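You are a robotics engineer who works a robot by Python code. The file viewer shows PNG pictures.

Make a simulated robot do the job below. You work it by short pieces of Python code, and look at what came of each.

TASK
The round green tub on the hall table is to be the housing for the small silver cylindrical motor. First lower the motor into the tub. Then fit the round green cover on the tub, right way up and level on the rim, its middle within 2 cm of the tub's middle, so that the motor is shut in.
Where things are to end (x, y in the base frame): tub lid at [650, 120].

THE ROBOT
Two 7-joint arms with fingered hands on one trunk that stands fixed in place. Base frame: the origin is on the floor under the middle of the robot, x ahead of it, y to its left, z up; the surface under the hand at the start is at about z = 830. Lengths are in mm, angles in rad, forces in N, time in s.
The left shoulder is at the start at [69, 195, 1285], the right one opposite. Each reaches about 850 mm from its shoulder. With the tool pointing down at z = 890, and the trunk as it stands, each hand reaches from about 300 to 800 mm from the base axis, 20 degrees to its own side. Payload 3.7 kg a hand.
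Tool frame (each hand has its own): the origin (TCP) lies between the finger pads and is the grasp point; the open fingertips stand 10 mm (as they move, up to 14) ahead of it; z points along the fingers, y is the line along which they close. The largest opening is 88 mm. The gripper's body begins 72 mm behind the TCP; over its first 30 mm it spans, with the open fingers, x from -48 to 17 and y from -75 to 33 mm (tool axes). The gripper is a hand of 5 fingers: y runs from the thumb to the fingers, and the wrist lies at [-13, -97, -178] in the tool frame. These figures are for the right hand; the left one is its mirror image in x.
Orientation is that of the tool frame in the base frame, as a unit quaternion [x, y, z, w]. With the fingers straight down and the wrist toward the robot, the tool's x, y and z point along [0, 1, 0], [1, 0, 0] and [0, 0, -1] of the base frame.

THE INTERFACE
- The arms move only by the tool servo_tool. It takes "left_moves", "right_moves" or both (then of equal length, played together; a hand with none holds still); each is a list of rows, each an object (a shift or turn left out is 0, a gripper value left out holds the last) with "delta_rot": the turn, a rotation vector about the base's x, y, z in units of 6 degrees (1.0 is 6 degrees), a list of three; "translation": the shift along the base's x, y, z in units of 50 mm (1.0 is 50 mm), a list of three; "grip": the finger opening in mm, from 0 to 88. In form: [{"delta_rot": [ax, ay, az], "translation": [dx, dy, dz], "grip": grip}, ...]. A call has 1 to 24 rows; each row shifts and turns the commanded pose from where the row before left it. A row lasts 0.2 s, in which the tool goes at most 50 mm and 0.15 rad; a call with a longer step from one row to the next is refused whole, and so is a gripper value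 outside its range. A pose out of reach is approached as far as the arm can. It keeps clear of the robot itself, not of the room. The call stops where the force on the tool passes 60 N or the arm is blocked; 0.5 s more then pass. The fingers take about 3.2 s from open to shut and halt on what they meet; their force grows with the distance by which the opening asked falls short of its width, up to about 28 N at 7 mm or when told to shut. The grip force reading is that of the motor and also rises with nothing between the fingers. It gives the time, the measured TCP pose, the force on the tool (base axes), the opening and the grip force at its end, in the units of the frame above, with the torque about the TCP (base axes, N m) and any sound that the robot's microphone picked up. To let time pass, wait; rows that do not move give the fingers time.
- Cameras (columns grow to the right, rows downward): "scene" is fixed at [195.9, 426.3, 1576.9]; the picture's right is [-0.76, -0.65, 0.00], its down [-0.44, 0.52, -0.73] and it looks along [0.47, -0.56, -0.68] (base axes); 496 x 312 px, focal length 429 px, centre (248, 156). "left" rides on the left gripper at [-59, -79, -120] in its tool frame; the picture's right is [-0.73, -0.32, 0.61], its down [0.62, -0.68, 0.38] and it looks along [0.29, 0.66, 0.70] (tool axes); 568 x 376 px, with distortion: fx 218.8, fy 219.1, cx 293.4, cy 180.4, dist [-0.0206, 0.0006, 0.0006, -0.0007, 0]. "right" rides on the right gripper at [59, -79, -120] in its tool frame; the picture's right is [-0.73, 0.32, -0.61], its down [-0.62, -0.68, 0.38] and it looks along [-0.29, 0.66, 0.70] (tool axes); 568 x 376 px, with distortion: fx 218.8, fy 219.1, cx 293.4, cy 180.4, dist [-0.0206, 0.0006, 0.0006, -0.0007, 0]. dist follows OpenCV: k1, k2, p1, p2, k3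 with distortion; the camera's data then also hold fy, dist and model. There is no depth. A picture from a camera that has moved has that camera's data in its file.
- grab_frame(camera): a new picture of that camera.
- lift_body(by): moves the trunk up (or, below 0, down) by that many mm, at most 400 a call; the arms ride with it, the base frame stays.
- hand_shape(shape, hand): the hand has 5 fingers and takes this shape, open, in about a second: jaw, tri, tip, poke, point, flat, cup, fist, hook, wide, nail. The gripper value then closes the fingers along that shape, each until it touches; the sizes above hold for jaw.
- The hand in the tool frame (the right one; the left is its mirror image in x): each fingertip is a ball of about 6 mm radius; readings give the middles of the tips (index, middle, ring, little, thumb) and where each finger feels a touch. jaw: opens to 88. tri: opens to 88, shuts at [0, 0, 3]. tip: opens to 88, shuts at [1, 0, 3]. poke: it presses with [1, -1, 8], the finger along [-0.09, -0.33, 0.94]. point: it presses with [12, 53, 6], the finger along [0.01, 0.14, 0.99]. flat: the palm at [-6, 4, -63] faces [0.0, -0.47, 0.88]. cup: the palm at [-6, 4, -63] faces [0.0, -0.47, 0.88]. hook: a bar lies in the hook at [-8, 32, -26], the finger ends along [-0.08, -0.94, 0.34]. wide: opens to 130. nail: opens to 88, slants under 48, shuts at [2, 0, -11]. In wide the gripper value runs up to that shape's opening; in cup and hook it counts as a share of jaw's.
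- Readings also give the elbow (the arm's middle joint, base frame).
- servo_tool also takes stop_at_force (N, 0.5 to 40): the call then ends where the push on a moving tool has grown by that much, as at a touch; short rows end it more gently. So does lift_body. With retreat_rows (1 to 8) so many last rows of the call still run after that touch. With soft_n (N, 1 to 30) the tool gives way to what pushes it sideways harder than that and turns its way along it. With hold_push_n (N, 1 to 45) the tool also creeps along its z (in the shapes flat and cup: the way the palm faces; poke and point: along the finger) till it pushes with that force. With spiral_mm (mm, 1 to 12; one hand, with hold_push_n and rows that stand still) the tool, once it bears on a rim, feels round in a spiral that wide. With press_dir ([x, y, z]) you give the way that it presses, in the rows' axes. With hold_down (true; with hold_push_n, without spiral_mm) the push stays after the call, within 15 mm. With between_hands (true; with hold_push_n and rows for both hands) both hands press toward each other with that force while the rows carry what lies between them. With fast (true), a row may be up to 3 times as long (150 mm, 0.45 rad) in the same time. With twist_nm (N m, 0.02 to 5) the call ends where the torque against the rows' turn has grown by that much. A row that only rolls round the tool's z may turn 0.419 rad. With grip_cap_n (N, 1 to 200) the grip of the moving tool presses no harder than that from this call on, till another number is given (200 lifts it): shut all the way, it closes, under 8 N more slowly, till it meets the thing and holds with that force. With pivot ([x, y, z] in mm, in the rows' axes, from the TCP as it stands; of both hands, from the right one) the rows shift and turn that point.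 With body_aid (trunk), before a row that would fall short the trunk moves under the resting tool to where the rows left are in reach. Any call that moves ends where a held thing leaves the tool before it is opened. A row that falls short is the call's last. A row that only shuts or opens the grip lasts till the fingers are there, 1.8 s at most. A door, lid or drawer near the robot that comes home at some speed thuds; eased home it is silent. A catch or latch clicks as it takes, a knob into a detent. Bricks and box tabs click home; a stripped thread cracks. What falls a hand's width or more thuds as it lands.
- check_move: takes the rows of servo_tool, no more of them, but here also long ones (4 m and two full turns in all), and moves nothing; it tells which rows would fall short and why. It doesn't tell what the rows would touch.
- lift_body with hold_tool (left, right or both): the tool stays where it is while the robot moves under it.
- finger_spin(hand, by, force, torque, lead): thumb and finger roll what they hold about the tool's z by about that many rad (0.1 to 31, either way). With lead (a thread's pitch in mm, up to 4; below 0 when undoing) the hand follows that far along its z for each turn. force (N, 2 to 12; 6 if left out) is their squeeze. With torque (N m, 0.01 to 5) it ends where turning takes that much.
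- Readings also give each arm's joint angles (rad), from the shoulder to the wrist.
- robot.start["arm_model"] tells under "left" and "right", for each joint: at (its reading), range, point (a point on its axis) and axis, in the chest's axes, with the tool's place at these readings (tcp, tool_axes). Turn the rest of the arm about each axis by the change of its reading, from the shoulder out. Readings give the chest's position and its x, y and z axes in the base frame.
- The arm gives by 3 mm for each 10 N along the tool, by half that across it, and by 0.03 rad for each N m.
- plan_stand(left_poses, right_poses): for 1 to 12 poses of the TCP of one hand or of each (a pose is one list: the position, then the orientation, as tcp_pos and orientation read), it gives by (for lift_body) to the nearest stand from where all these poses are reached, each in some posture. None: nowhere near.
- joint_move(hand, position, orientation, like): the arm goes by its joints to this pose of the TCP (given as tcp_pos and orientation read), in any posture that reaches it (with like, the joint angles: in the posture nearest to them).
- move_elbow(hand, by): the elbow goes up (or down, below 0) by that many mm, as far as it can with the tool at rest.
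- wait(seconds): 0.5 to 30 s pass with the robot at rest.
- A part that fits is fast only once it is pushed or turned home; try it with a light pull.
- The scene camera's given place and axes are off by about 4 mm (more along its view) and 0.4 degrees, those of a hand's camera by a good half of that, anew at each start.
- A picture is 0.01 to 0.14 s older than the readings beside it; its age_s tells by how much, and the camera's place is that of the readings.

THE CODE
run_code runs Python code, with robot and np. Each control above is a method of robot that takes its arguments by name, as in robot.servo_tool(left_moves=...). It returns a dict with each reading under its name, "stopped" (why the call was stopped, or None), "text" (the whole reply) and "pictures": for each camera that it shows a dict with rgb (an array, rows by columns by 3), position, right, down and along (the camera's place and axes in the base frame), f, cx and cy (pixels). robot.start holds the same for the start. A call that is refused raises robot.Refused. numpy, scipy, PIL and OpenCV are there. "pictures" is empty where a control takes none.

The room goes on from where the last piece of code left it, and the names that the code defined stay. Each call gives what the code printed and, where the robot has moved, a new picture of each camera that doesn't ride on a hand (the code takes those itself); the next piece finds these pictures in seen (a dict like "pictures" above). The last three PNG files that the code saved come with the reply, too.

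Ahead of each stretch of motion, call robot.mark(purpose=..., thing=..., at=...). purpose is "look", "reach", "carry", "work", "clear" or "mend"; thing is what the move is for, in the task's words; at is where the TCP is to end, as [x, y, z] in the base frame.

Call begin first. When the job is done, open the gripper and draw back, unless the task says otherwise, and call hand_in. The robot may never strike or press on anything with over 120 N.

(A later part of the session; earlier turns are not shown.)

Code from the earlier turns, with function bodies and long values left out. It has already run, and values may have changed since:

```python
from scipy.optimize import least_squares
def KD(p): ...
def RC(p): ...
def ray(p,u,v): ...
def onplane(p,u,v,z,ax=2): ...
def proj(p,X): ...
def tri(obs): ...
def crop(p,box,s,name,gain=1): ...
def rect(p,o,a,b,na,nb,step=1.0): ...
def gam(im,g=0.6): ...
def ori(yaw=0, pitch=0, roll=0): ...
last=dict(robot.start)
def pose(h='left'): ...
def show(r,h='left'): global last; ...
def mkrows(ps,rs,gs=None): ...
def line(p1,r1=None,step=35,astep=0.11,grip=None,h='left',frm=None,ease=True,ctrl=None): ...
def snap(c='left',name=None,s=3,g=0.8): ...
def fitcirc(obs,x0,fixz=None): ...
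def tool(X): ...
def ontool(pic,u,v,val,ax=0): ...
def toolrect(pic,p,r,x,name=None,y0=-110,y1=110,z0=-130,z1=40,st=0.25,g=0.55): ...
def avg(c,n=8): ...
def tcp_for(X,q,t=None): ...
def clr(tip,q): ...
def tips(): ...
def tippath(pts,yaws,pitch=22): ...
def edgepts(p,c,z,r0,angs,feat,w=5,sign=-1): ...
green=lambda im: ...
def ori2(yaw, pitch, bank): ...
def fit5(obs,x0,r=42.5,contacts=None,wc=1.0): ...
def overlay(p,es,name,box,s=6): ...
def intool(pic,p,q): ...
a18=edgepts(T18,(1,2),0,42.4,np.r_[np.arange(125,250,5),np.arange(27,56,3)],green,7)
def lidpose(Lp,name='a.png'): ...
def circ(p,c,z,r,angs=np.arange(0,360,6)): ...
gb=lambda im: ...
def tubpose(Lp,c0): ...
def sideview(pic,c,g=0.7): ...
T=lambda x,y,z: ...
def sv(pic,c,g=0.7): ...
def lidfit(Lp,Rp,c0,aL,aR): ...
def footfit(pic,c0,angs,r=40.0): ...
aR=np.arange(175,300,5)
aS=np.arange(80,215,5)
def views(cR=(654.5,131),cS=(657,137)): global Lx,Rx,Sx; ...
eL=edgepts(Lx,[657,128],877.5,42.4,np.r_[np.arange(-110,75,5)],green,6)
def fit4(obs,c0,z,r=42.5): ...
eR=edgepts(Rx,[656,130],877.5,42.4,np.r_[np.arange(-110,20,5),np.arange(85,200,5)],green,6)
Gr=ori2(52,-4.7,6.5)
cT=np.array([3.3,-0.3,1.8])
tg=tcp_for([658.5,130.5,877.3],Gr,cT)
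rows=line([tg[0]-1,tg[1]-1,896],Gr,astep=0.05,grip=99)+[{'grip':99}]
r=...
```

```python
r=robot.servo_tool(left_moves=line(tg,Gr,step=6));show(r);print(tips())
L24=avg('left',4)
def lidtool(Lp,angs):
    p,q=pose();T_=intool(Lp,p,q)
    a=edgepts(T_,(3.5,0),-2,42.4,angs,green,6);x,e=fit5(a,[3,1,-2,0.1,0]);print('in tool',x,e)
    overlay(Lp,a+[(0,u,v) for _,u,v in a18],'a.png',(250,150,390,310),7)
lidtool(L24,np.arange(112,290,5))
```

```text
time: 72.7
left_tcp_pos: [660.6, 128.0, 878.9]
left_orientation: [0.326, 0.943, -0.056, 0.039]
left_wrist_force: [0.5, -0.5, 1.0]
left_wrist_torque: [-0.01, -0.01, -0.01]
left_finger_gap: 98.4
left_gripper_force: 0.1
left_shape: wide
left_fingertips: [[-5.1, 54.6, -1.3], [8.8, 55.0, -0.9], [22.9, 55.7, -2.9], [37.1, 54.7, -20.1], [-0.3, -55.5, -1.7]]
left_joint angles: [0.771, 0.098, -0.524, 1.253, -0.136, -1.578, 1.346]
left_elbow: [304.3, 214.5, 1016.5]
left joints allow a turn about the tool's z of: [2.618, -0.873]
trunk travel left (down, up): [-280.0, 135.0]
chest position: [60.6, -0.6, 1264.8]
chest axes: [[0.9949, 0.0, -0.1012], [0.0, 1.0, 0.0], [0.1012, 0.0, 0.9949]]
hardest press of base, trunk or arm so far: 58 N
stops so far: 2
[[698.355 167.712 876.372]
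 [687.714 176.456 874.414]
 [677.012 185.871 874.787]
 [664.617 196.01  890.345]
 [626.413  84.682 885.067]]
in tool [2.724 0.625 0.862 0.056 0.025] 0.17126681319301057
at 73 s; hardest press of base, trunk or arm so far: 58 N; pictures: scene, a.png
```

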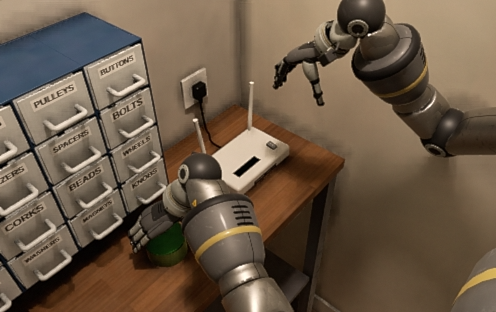

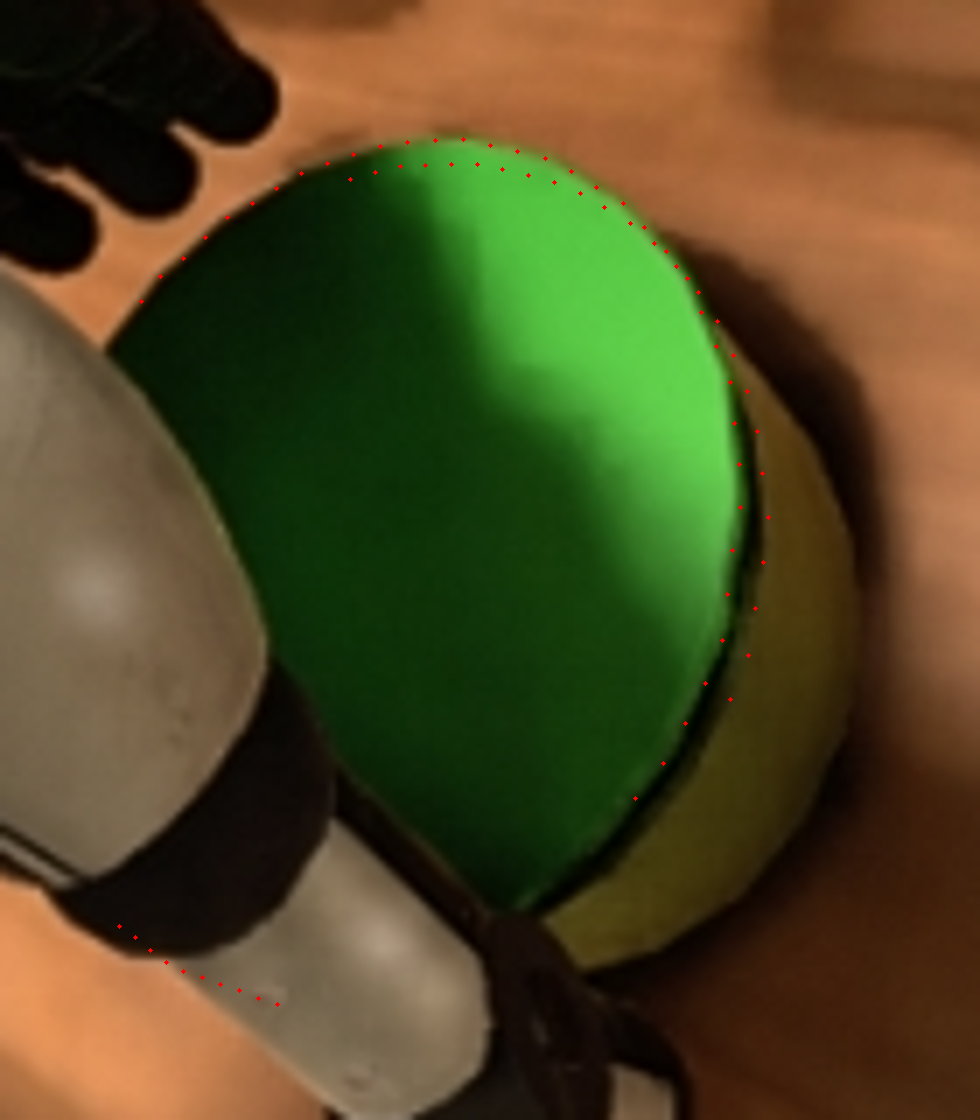

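```python
r=robot.servo_tool(left_moves=[{**T(0,0,2.0),'grip':92},{'grip':74},{}],grip_cap_n=7);show(r);print(tips())
L25=avg('left',4);c,n,a=lidpose(L25);overlay(L25,a,'a.png',(250,150,390,310),7)
```

```text
time: 74.5
left_tcp_pos: [662.0, 128.4, 882.5]
left_orientation: [0.327, 0.943, -0.055, 0.039]
left_wrist_force: [0.6, -0.1, 1.0]
left_mean force: [0.08, -0.23, 1.25]
left_wrist_torque: [0.0, -0.02, -0.02]
left_finger_gap: 80.7
left_gripper_force: 7.0
left_shape: wide
left_fingertips: [[-5.4, 44.3, 2.9], [8.4, 45.6, 2.5], [22.4, 42.0, 0.2], [36.1, 40.4, -11.8], [-0.2, -45.7, 1.4]]
left_touch: [[-4.6, 39.9, 3.1], [8.7, 41.3, 2.6], [21.9, 37.6, 1.5], -, [1.3, -42.2, 2.5]]
left_joint angles: [0.775, 0.098, -0.522, 1.255, -0.136, -1.581, 1.344]
left_elbow: [307.2, 212.7, 1019.3]
left joints allow a turn about the tool's z of: [2.618, -1.047]
trunk travel left (down, up): [-280.0, 135.0]
chest position: [60.5, -0.6, 1264.8]
chest axes: [[0.9949, 0.0, -0.1011], [0.0, 1.0, 0.0], [0.1011, 0.0, 0.9949]]
hardest press of base, trunk or arm so far: 58 N
stops so far: 2
[[693.829 159.286 876.755]
 [683.812 168.797 875.539]
 [670.526 174.853 876.567]
 [658.352 183.539 887.084]
 [633.85   92.439 884.707]]
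in tool [ 3.043  0.987 -3.455  0.09  -0.003] 0.1292112786968963 base [659.134 129.046 878.82 ] normal [0.031 0.072 0.997]
at 75 s; hardest press of base, trunk or arm so far: 58 N; pictures: scene, a.png
```

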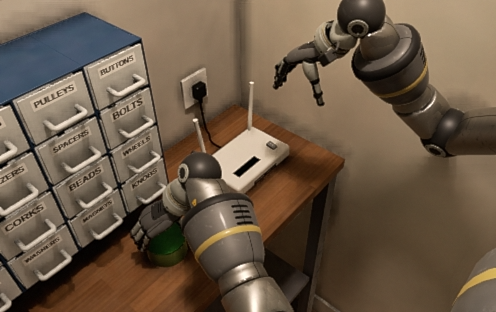

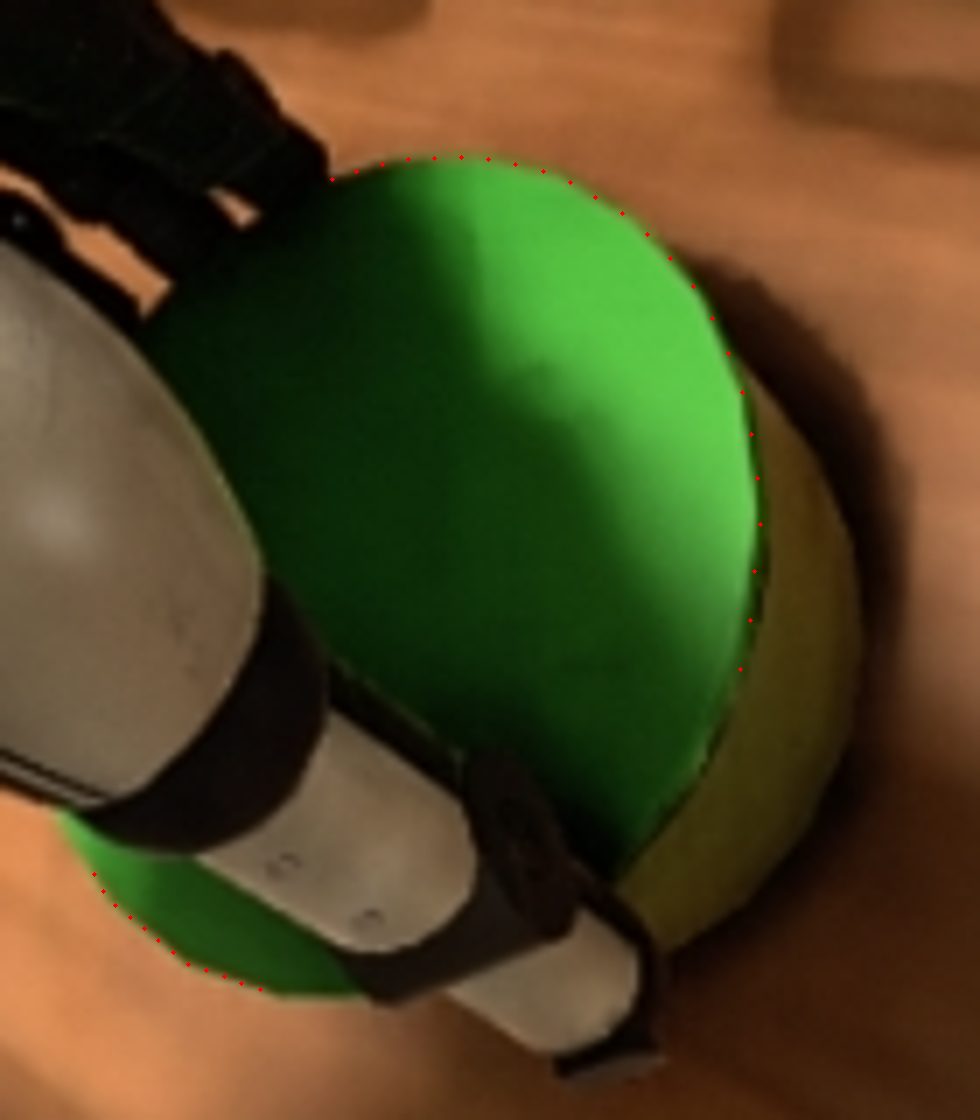

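```python
Gs=ori2(28,0,5.5);cT=np.array([3.1,-0.8,3.0])
park=tcp_for([606,222,838],Gs,cT)
robot.mark(purpose='mend',thing='round green cover',at=[float(v) for v in park])
p,q=pose()
r=robot.servo_tool(left_moves=line([p[0]-0.5,p[1],899],ori2(52,0,5.5),step=7));show(r)
L26=snap()
if not r['stopped'] and r['left_finger_gap']>77:
    r=robot.servo_tool(left_moves=line(park+[0,0,12],Gs,step=20,astep=0.08,ctrl=[[630,170,905],[604,225,915],[608,220,890]]));show(r)
    L27=snap(name='b.png');c,n,a=lidpose(L27)
```

```text
time: 75.5
left_tcp_pos: [662.4, 130.0, 897.8]
left_orientation: [0.329, 0.943, -0.018, 0.044]
left_wrist_force: [-0.8, 0.2, -0.3]
left_wrist_torque: [0.0, 0.02, 0.03]
left_finger_gap: 80.1
left_gripper_force: 7.4
left_shape: wide
left_fingertips: [[-5.5, 45.4, 4.3], [8.4, 45.6, 2.5], [22.4, 42.0, 0.2], [36.1, 40.4, -11.8], [-0.2, -45.7, 1.4]]
left_touch: [[-4.3, 39.5, 3.5], [8.9, 40.7, 3.4], [20.7, 38.1, 1.4], -, [0.9, -40.9, 3.0]]
left_joint angles: [0.782, 0.099, -0.557, 1.295, -0.194, -1.621, 1.351]
left_elbow: [308.9, 211.9, 1020.2]
left joints allow a turn about the tool's z of: [2.793, -1.047]
trunk travel left (down, up): [-280.0, 135.0]
chest position: [60.7, -0.6, 1264.8]
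chest axes: [[0.9949, 0.0, -0.1012], [0.0, 1.0, 0.0], [0.1012, 0.0, 0.9949]]
hardest press of base, trunk or arm so far: 58 N
stops so far: 2
time: 77.9
left_tcp_pos: [608.1, 219.6, 855.5]
left_orientation: [0.513, 0.857, -0.025, 0.043]
left_wrist_force: [-0.2, -0.2, -0.5]
left_wrist_torque: [0.01, -0.01, 0.01]
left_finger_gap: 77.9
left_gripper_force: 6.6
left_shape: wide
left_fingertips: [[-4.8, 44.4, 4.5], [9.1, 44.0, 4.0], [23.3, 40.9, -0.6], [35.9, 38.4, -12.1], [0.2, -47.3, 1.5]]
left_touch: [[-5.0, 39.8, 3.8], [9.2, 40.9, 3.1], [21.6, 36.9, 2.4], -, [0.5, -41.8, 2.0]]
left_joint angles: [0.511, 0.438, -0.485, 1.618, 0.094, -1.332, 1.002]
left_elbow: [229.5, 325.8, 992.4]
left joints allow a turn about the tool's z of: [2.793, -2.269]
trunk travel left (down, up): [-280.0, 135.0]
chest position: [60.8, -0.6, 1264.7]
chest axes: [[0.9948, 0.0, -0.1014], [0.0, 1.0, 0.0], [0.1014, 0.0, 0.9948]]
hardest press of base, trunk or arm so far: 58 N
stops so far: 2
in tool [ 3.803  2.074 -3.621  0.096  0.012] 0.16039459477712426 base [604.659 221.64  851.516] normal [0.007 0.008 1.   ]
at 78 s; hardest press of base, trunk or arm so far: 58 N; pictures: scene, left.png, b.png
```

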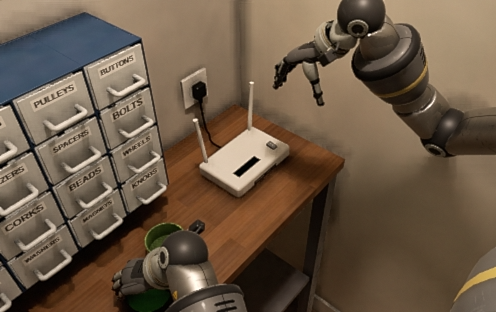

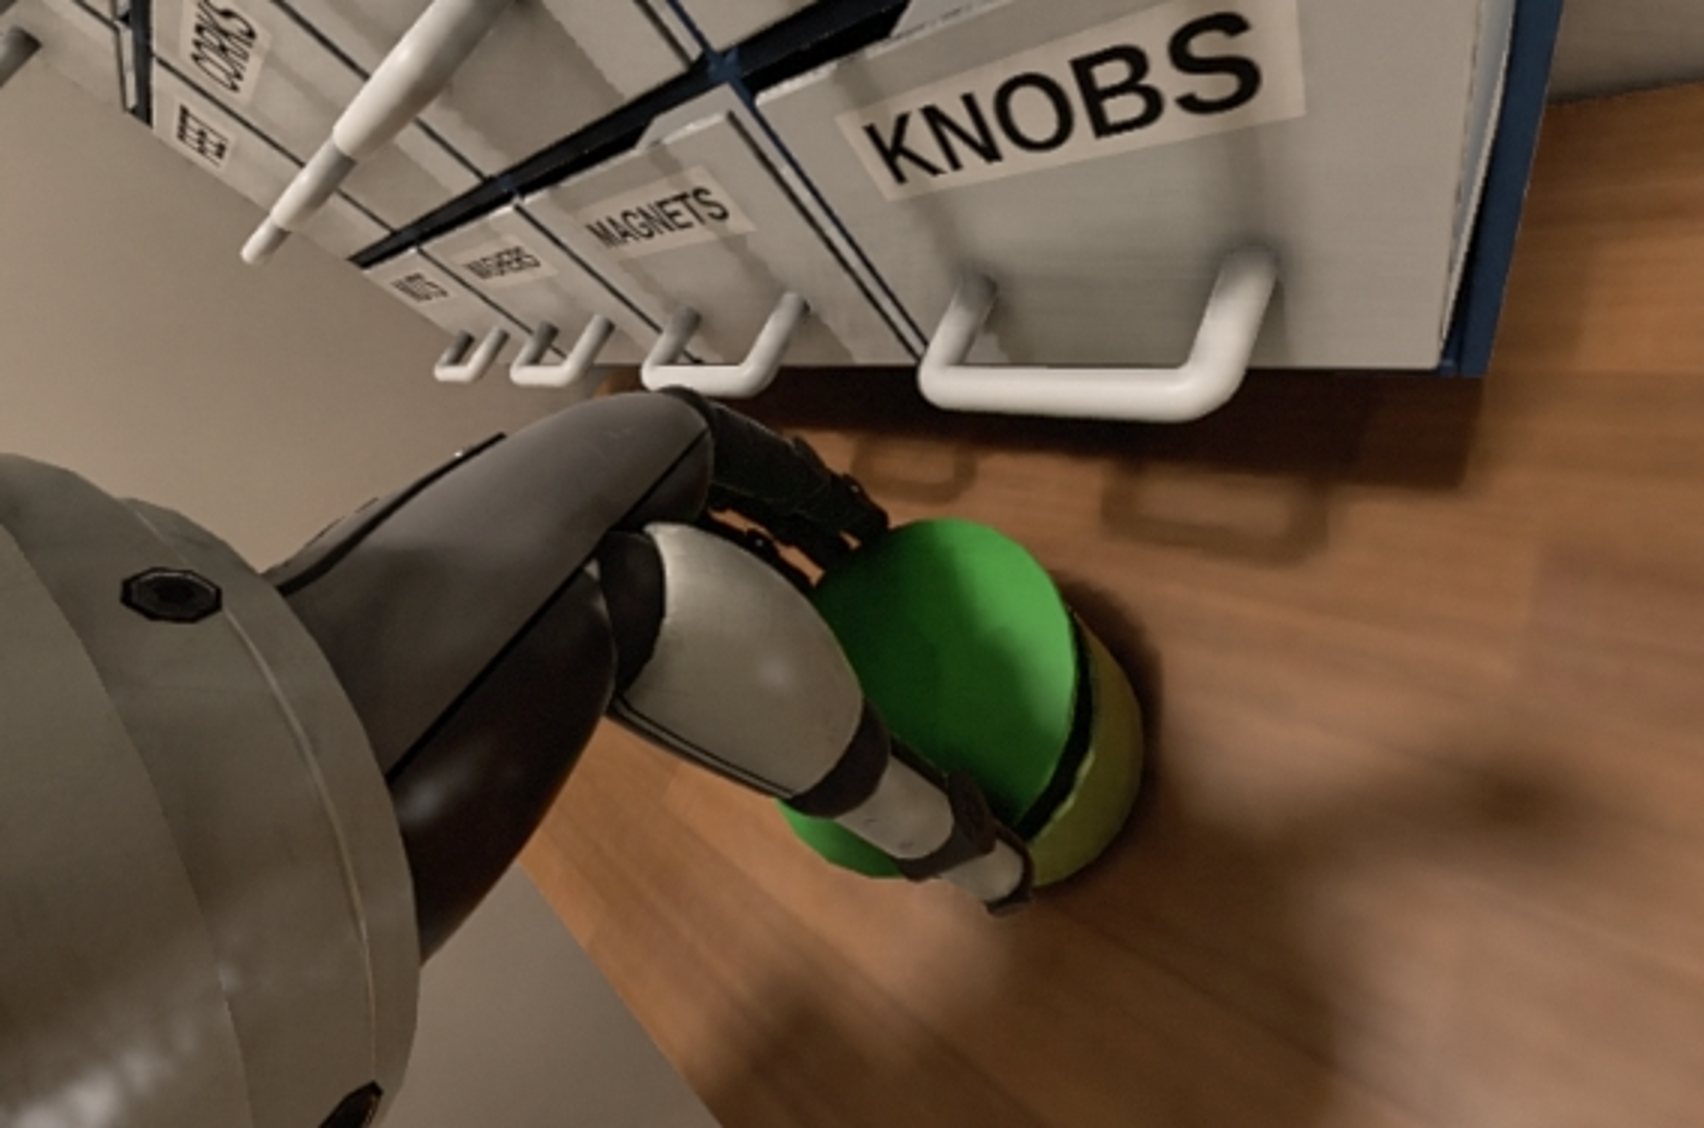

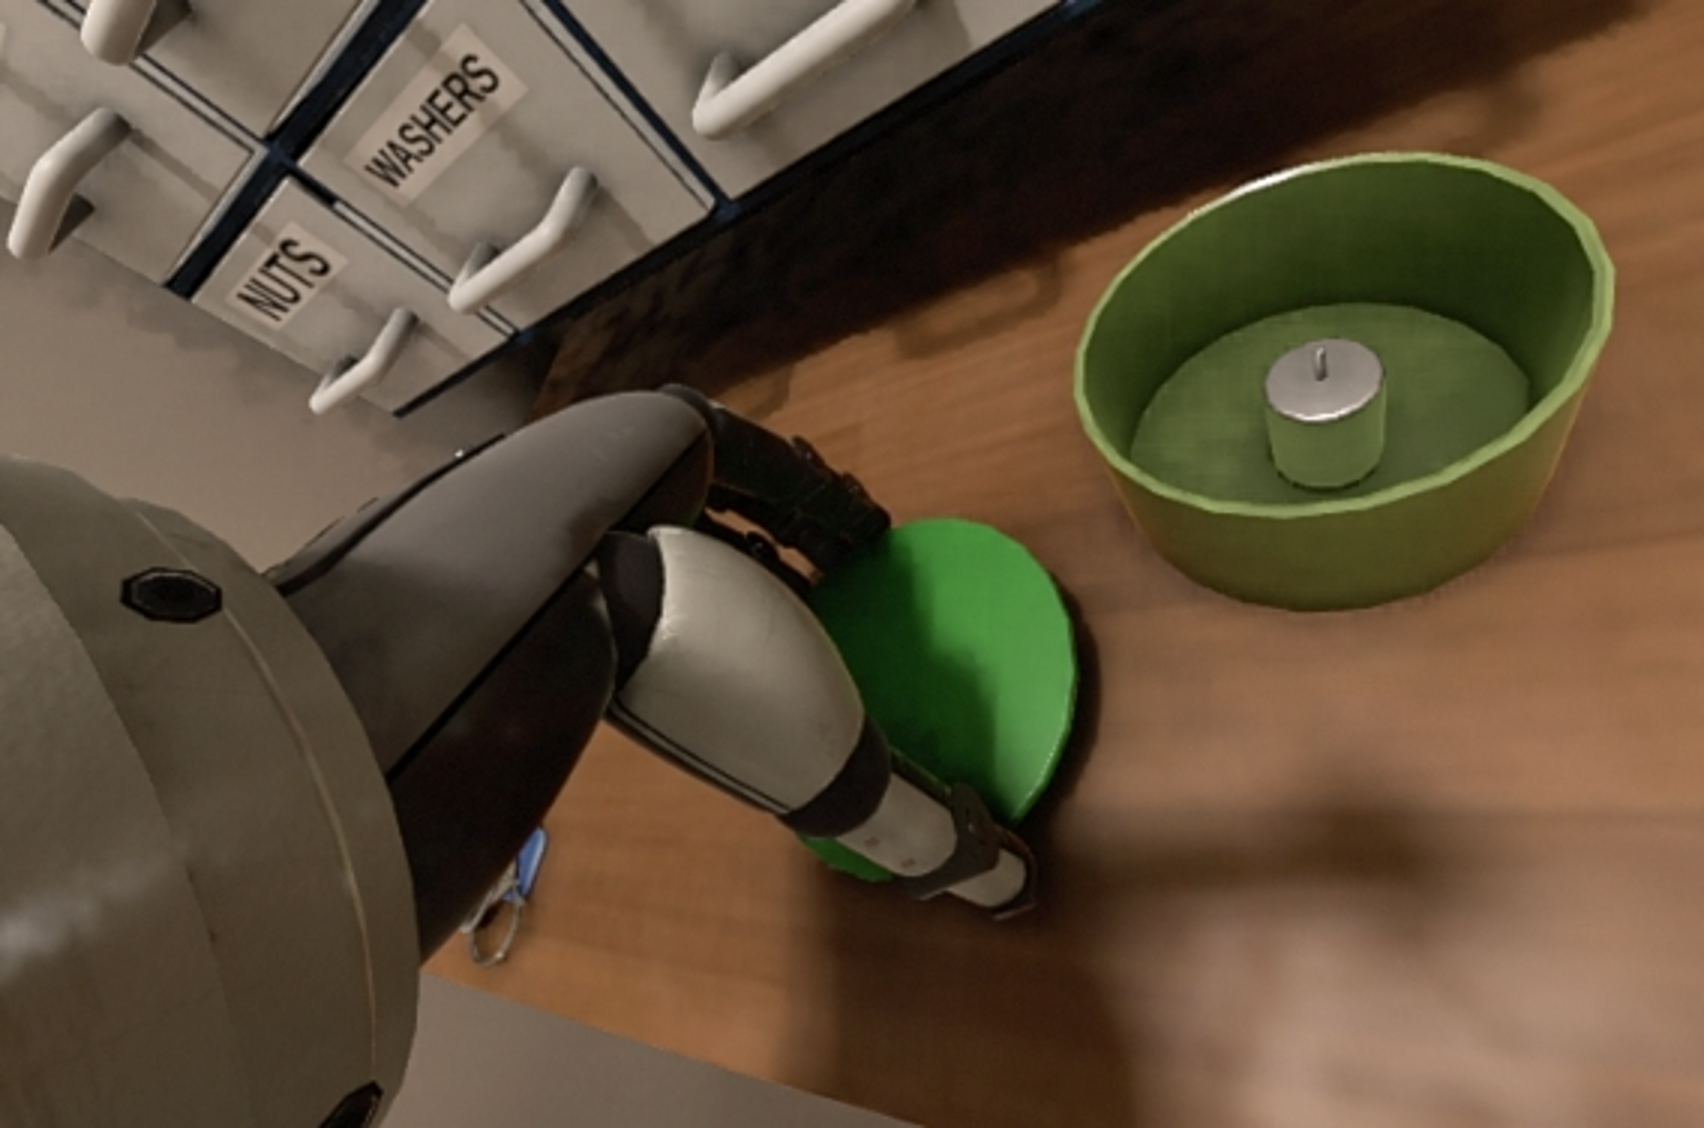

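```python
r=robot.servo_tool(left_moves=[T(0,0,-4)]*2+[T(0,0,-2)]*6,stop_at_force=2.5);show(r)
parkpose=pose()
r=robot.servo_tool(left_moves=[{'grip':97}]);show(r)
L28=avg('left',4);R28=avg('right',4)
crop(L28,(340,20,568,210),6,'a.png',1.3);crop(R28,(0,40,120,150),8,'b.png',1.5)
```

```text
time: 79.7
left_tcp_pos: [608.2, 219.9, 840.4]
left_orientation: [0.513, 0.857, -0.024, 0.044]
left_wrist_force: [-0.2, -0.5, 1.1]
left_wrist_torque: [0.05, -0.05, 0.03]
left_finger_gap: 78.9
left_gripper_force: 7.0
left_shape: wide
left_fingertips: [[-4.8, 44.4, 4.5], [8.9, 44.7, 3.5], [23.3, 40.9, -0.6], [35.9, 38.4, -12.1], [0.2, -47.3, 1.5]]
left_touch: [[-4.6, 39.6, 2.9], [7.6, 41.7, 3.9], [22.3, 37.3, 0.3], -, [1.1, -42.5, 1.4]]
left_joint angles: [0.503, 0.429, -0.489, 1.583, 0.079, -1.293, 1.007]
left_elbow: [223.8, 323.1, 986.7]
left joints allow a turn about the tool's z of: [2.618, -2.094]
trunk travel left (down, up): [-280.0, 136.0]
chest position: [60.4, -0.7, 1264.8]
chest axes: [[0.9949, 0.0, -0.101], [0.0, 1.0, 0.0001], [0.101, -0.0001, 0.9949]]
hardest press of base, trunk or arm so far: 58 N
stops so far: 2
stopped in row 7 (left hand): the force on the tool changed by as much as was asked; the commanded pose now lies on the row's line, as far along as the tool got
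time: 81.7
left_tcp_pos: [606.9, 220.0, 841.0]
left_orientation: [0.513, 0.857, -0.025, 0.044]
left_wrist_force: [0.2, 0.1, 0.9]
left_mean force: [-0.05, -0.01, 0.86]
left_wrist_torque: [0.0, 0.04, -0.02]
left_finger_gap: 95.2
left_gripper_force: 0.1
left_shape: wide
left_fingertips: [[-5.5, 51.4, 2.3], [9.5, 54.5, 1.3], [24.2, 55.6, -2.8], [36.2, 52.1, -18.4], [-0.9, -54.5, -1.6]]
left_joint angles: [0.501, 0.429, -0.489, 1.585, 0.08, -1.295, 1.007]
left_elbow: [223.8, 323.1, 986.7]
left joints allow a turn about the tool's z of: [2.618, -2.094]
trunk travel left (down, up): [-280.0, 136.0]
chest position: [60.7, -0.6, 1264.8]
chest axes: [[0.9949, 0.0, -0.1012], [0.0, 1.0, 0.0], [0.1012, 0.0, 0.9949]]
hardest press of base, trunk or arm so far: 58 N
stops so far: 2
at 82 s; hardest press of base, trunk or arm so far: 58 N; pictures: scene, a.png, b.png
```

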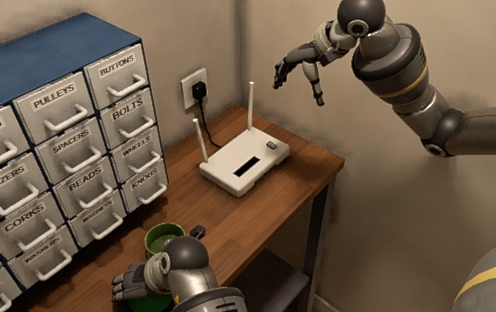

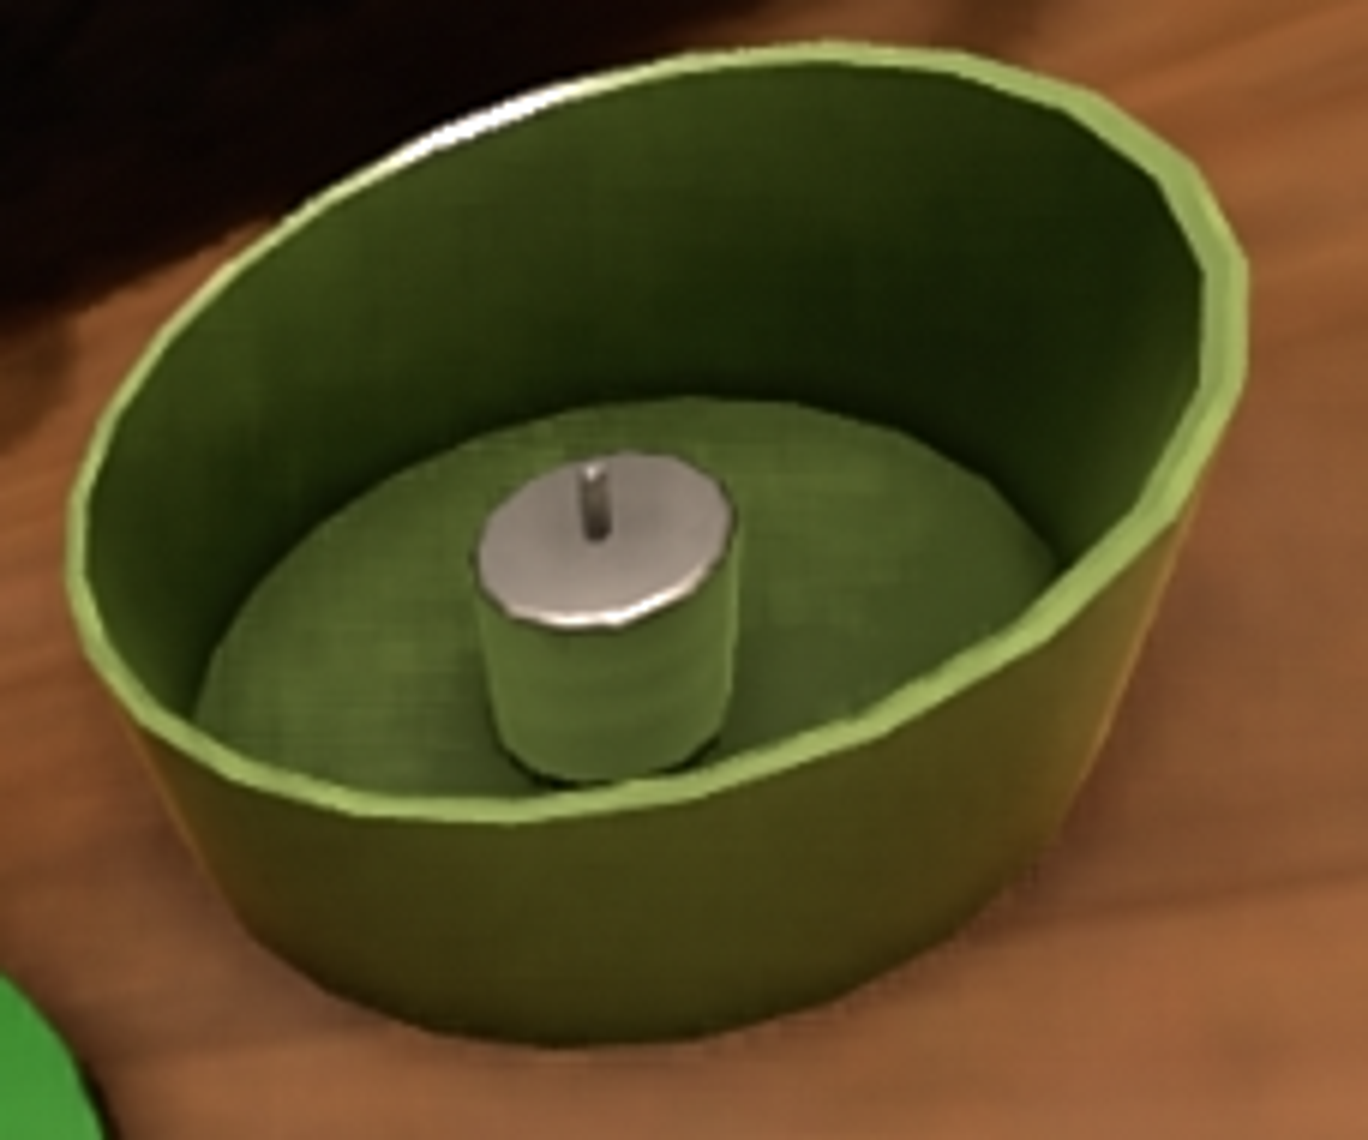

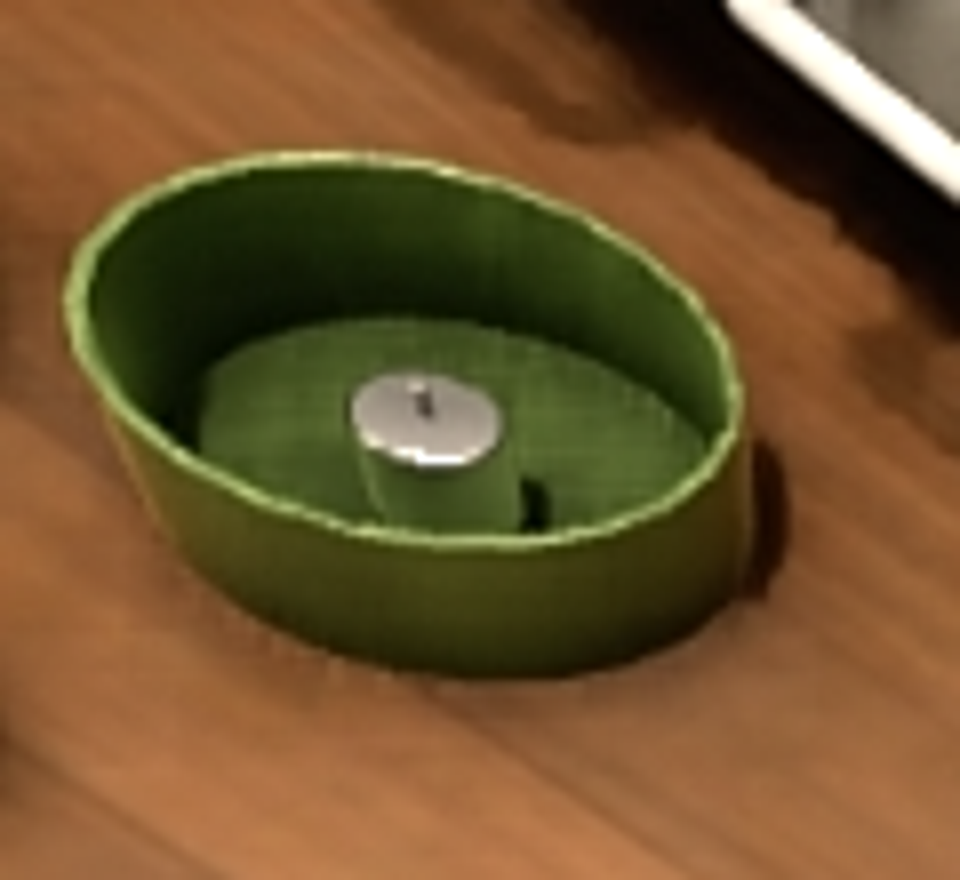

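```python
r28=[(L28,340+u/6,20+v/6) for u,v in[(78,540),(150,360),(330,195),(600,85),(830,52),(1075,103),(1175,170),(1225,320),(1160,510),(1040,622),(870,725),(680,785),(500,810),(350,802),(235,768),(100,650)]]
rR28=[(R28,u/8,40+v/8) for u,v in[(78,300),(130,210),(300,158),(450,175),(600,235),(700,310),(735,410),(680,490),(500,541),(350,525),(200,468),(110,390)]]
print(fitcirc(r28,[658,129,872,40],871.5)[0],fitcirc(rR28,[658,129,872,40],871.5)[0],fitcirc(r28+rR28,[658,129,872,40])[0])
print('top',tri([(L28,340+602/6,20+537/6),(R28,428/8,40+417/8)]),'tip',tri([(L28,340+593/6,20+470/6),(R28,420/8,40+385/8)]))
for z in(858,860,862):
    m=onplane(L28,340+602/6,20+537/6,z);print(z,m,fitcirc([(L28,340+u/6,20+v/6) for u,v in[(473,560),(510,490),(620,452),(700,472),(737,515),(700,590),(610,628),(520,615)]],[650,125,860,10],z)[0])
print('bottom near edge',onplane(L28,340+590/6,20+783/6,833),L28['position'])
```

```text
[659.528 129.443 871.996  40.528] [656.983 132.159 872.     39.532] [655.507 129.818 875.14   39.023]
top (array([650.424, 127.078, 863.3  ]), [array([ 0.01 , -0.004]), array([ 0.048, -0.007])]) tip (array([650.715, 127.335, 871.12 ]), [array([0.018, 0.006]), array([ 0.05 , -0.011])])
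858 [655.078 126.327 858.   ] [655.012 126.632 860.     10.035]
860 [653.319 126.61  860.   ] [ 653.254  126.909 -225.27     9.851]
862 [651.56  126.892 862.   ] [651.497 127.186 860.      9.666]
bottom near edge [645.876 130.196 833.   ] [559.4 141.7 966.8]
at 82 s; hardest press of base, trunk or arm so far: 58 N; pictures: none, as the robot has not moved
```

```python
Ga=ori2(25,0,15);Gb=ori2(25,0,-35);tT=np.array([0,-0.7,3.])
pa=tcp_for([652.5,127.3,857],Ga,tT);pb=tcp_for([650.6,136.5,858],Gb,tT)
p,q=pose()
ck=robot.check_move(left_moves=mkrows([p,[630,160,900],pa,pb],[q,Ga,Ga,Gb]))['text'];print(ck)
if 'every row' in ck:
    robot.mark(purpose='mend',thing='motor',at=[float(v) for v in pa])
    r=robot.servo_tool(left_moves=line([636,140,902],ori2(25,0,12),step=25,grip=None,ctrl=[[604,222,900],[610,200,915]]));show(r)
    r=robot.hand_shape(shape='tri',hand='left');last.update(r)
    r=robot.servo_tool(left_moves=line(pa+[0,0,28],Ga,step=5,grip=23)+[{'grip':23}]);show(r)
    if r['left_finger_gap']>27: r=robot.servo_tool(left_moves=[{}]*3);show(r)
L29=snap();R29=snap('right')
```

```text
every row is in reach
left fingertips at the last pose, as now bent (base frame): [[700.0, 154.0, 856.0], [699.0, 165.0, 865.0], [694.0, 175.0, 876.0], [691.0, 174.0, 896.0], [603.0, 111.0, 861.0]]
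time: 83.6
left_tcp_pos: [635.6, 138.7, 900.3]
left_orientation: [0.534, 0.839, -0.056, 0.088]
left_wrist_force: [0.9, -0.6, -0.4]
left_wrist_torque: [0.01, -0.03, 0.0]
left_finger_gap: 94.8
left_gripper_force: 0.0
left_shape: wide
left_fingertips: [[-5.1, 52.5, 0.8], [9.5, 54.5, 1.3], [24.2, 55.6, -2.8], [36.2, 52.1, -18.4], [-0.9, -54.5, -1.6]]
left_joint angles: [0.618, 0.298, -0.506, 1.604, 0.094, -1.379, 1.0]
left_elbow: [260.4, 279.9, 995.9]
left joints allow a turn about the tool's z of: [2.618, -2.094]
trunk travel left (down, up): [-280.0, 136.0]
chest position: [60.7, -0.6, 1264.7]
chest axes: [[0.9949, 0.0, -0.1013], [0.0, 1.0, 0.0], [0.1013, 0.0, 0.9949]]
hardest press of base, trunk or arm so far: 58 N
stops so far: 2
time: 86.3
left_tcp_pos: [654.3, 128.4, 887.3]
left_orientation: [0.533, 0.836, -0.068, 0.109]
left_wrist_force: [0.2, -0.4, 0.1]
left_wrist_torque: [-0.04, 0.03, 0.03]
left_finger_gap: 23.0
left_gripper_force: 0.1
left_shape: tri
left_fingertips: [[-6.4, 15.9, 3.6], [6.3, 16.2, 3.1], [21.0, -5.6, -46.1], [30.0, -6.6, -51.7], [0.5, -16.5, 2.0]]
left_joint angles: [0.632, 0.265, -0.501, 1.508, 0.094, -1.278, 1.009]
left_elbow: [265.3, 267.7, 993.5]
left joints allow a turn about the tool's z of: [2.269, -1.745]
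trunk travel left (down, up): [-280.0, 136.0]
chest position: [60.7, -0.6, 1264.8]
chest axes: [[0.9949, 0.0, -0.1013], [0.0, 1.0, 0.0], [0.1013, 0.0, 0.9949]]
hardest press of base, trunk or arm so far: 58 N
stops so far: 2
at 86 s; hardest press of base, trunk or arm so far: 58 N; pictures: scene, left.png, right.png
```

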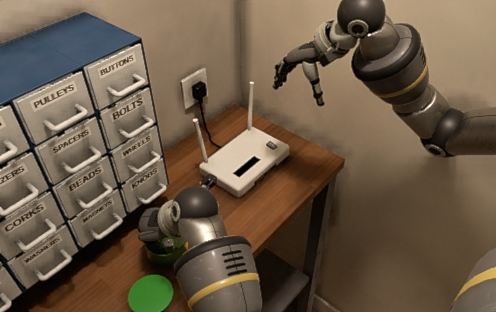

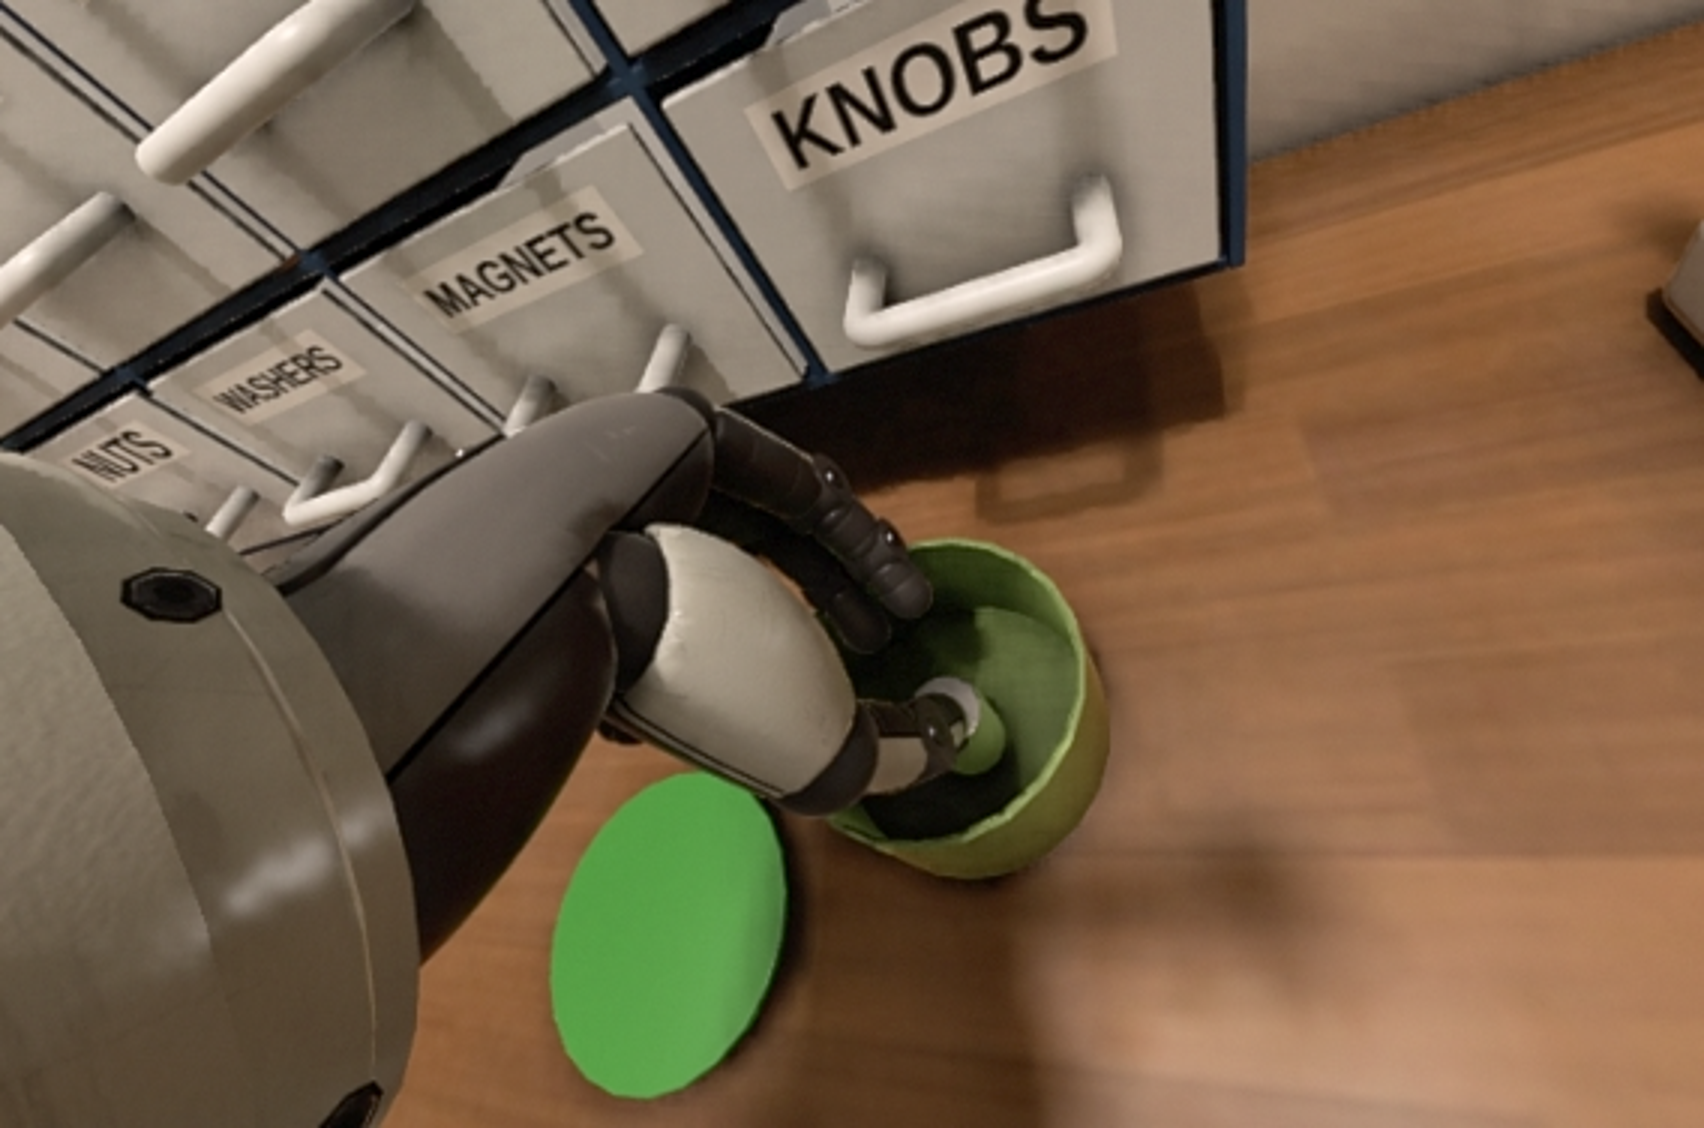

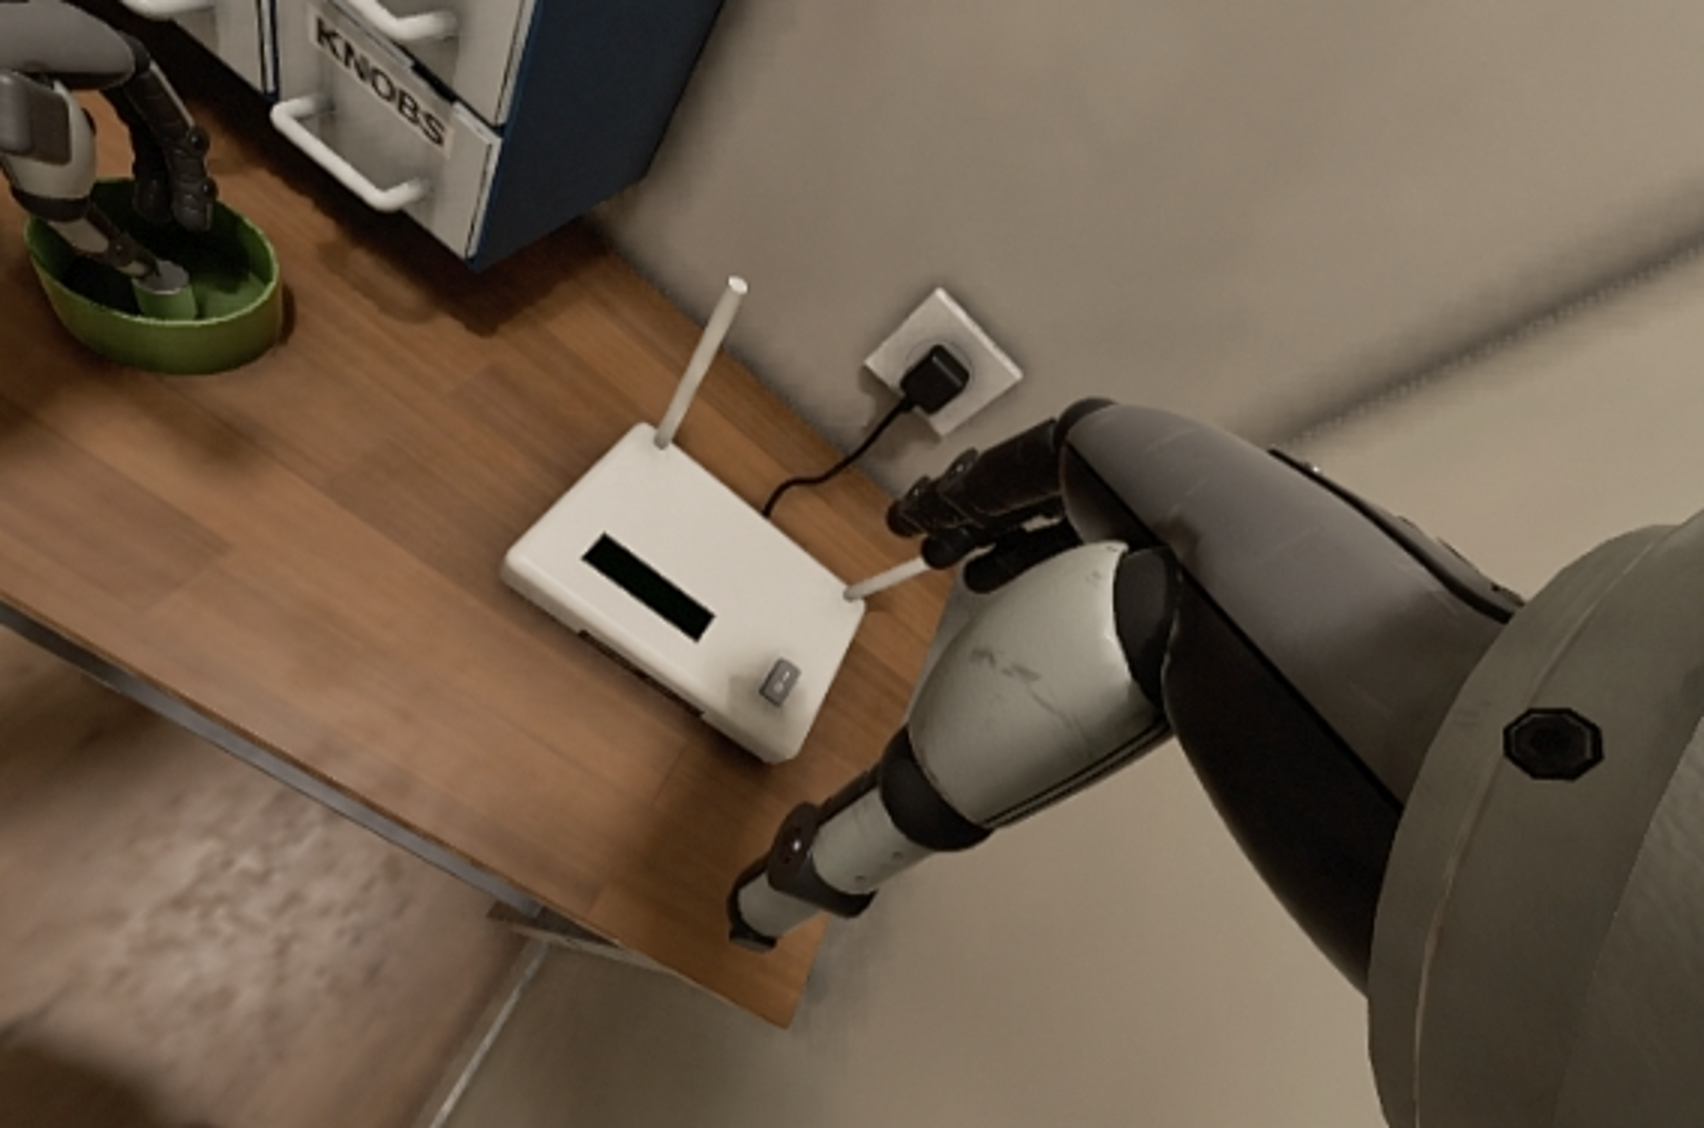

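```python
r29=[(L29,u/3,v/3) for u,v in[(915,549),(950,541),(1000,548),(1045,577),(1075,630),(1084,690),(1065,745),(1020,803),(960,838),(900,846),(850,835)]]
x=fitcirc(r29,[658,130,872,40],872.5)[0];print(x)
m=fitcirc([(L29,u/3,v/3) for u,v in[(920,688),(940,677),(965,680),(979,698),(977,720),(966,738)]],[652,127,861,10],861)[0];print(m)
mot=np.array([*(x[:2]+[-5.7,-2.8]),857]);print(mot)
pa=tcp_for(mot,Ga,tT)
if np.linalg.norm(mot[:2]-[652.5,127.3])<5:
    r=robot.servo_tool(left_moves=line(pa+[0,0,13],Ga,step=7,grip=26.5,ease=False));show(r)
    L30=snap(name='a.png')
    r=robot.servo_tool(left_moves=line(pa,Ga,step=3,ease=False),stop_at_force=2.5);show(r)
L31=snap();R31=snap('right')
```

```text
[656.25  129.403 872.     39.96 ]
[651.021 126.974 861.      9.606]
[650.55  126.603 857.   ]
time: 87.3
left_tcp_pos: [648.5, 127.0, 873.5]
left_orientation: [0.532, 0.836, -0.072, 0.112]
left_wrist_force: [0.5, 0.3, 0.4]
left_wrist_torque: [0.0, -0.02, 0.0]
left_finger_gap: 25.4
left_gripper_force: 0.0
left_shape: tri
left_fingertips: [[-6.2, 19.0, 4.6], [6.7, 19.0, 3.5], [21.2, -6.1, -46.0], [30.0, -6.6, -51.7], [-0.1, -20.1, 1.5]]
left_joint angles: [0.614, 0.274, -0.522, 1.497, 0.098, -1.241, 1.035]
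left_elbow: [264.1, 271.2, 995.1]
left joints allow a turn about the tool's z of: [2.269, -1.745]
trunk travel left (down, up): [-280.0, 136.0]
chest position: [60.6, -0.7, 1264.8]
chest axes: [[0.9949, 0.0, -0.1011], [0.0, 1.0, 0.0001], [0.1011, -0.0001, 0.9949]]
hardest press of base, trunk or arm so far: 58 N
stops so far: 2
time: 88.7
left_tcp_pos: [652.3, 127.3, 859.7]
left_orientation: [0.533, 0.836, -0.071, 0.108]
left_wrist_force: [0.4, -0.4, 1.4]
left_wrist_torque: [-0.01, 0.06, 0.02]
left_finger_gap: 25.3
left_gripper_force: 0.0
left_shape: tri
left_fingertips: [[-6.2, 19.0, 4.6], [6.7, 17.6, 4.0], [21.2, -6.1, -46.0], [30.0, -6.6, -51.7], [0.9, -19.0, 1.5]]
left_touch: [-, [8.9, 39.9, -12.5], -, -, [0.1, -33.0, -9.2]]
left_joint angles: [0.616, 0.267, -0.525, 1.452, 0.091, -1.208, 1.031]
left_elbow: [260.3, 268.0, 992.2]
left joints allow a turn about the tool's z of: [2.094, -1.745]
trunk travel left (down, up): [-280.0, 136.0]
chest position: [60.3, -0.7, 1264.9]
chest axes: [[0.9949, 0.0, -0.1007], [0.0, 1.0, 0.0], [0.1007, 0.0, 0.9949]]
hardest press of base, trunk or arm so far: 58 N
stops so far: 2
at 89 s; hardest press of base, trunk or arm so far: 58 N; pictures: scene, a.png, left.png, right.png
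```

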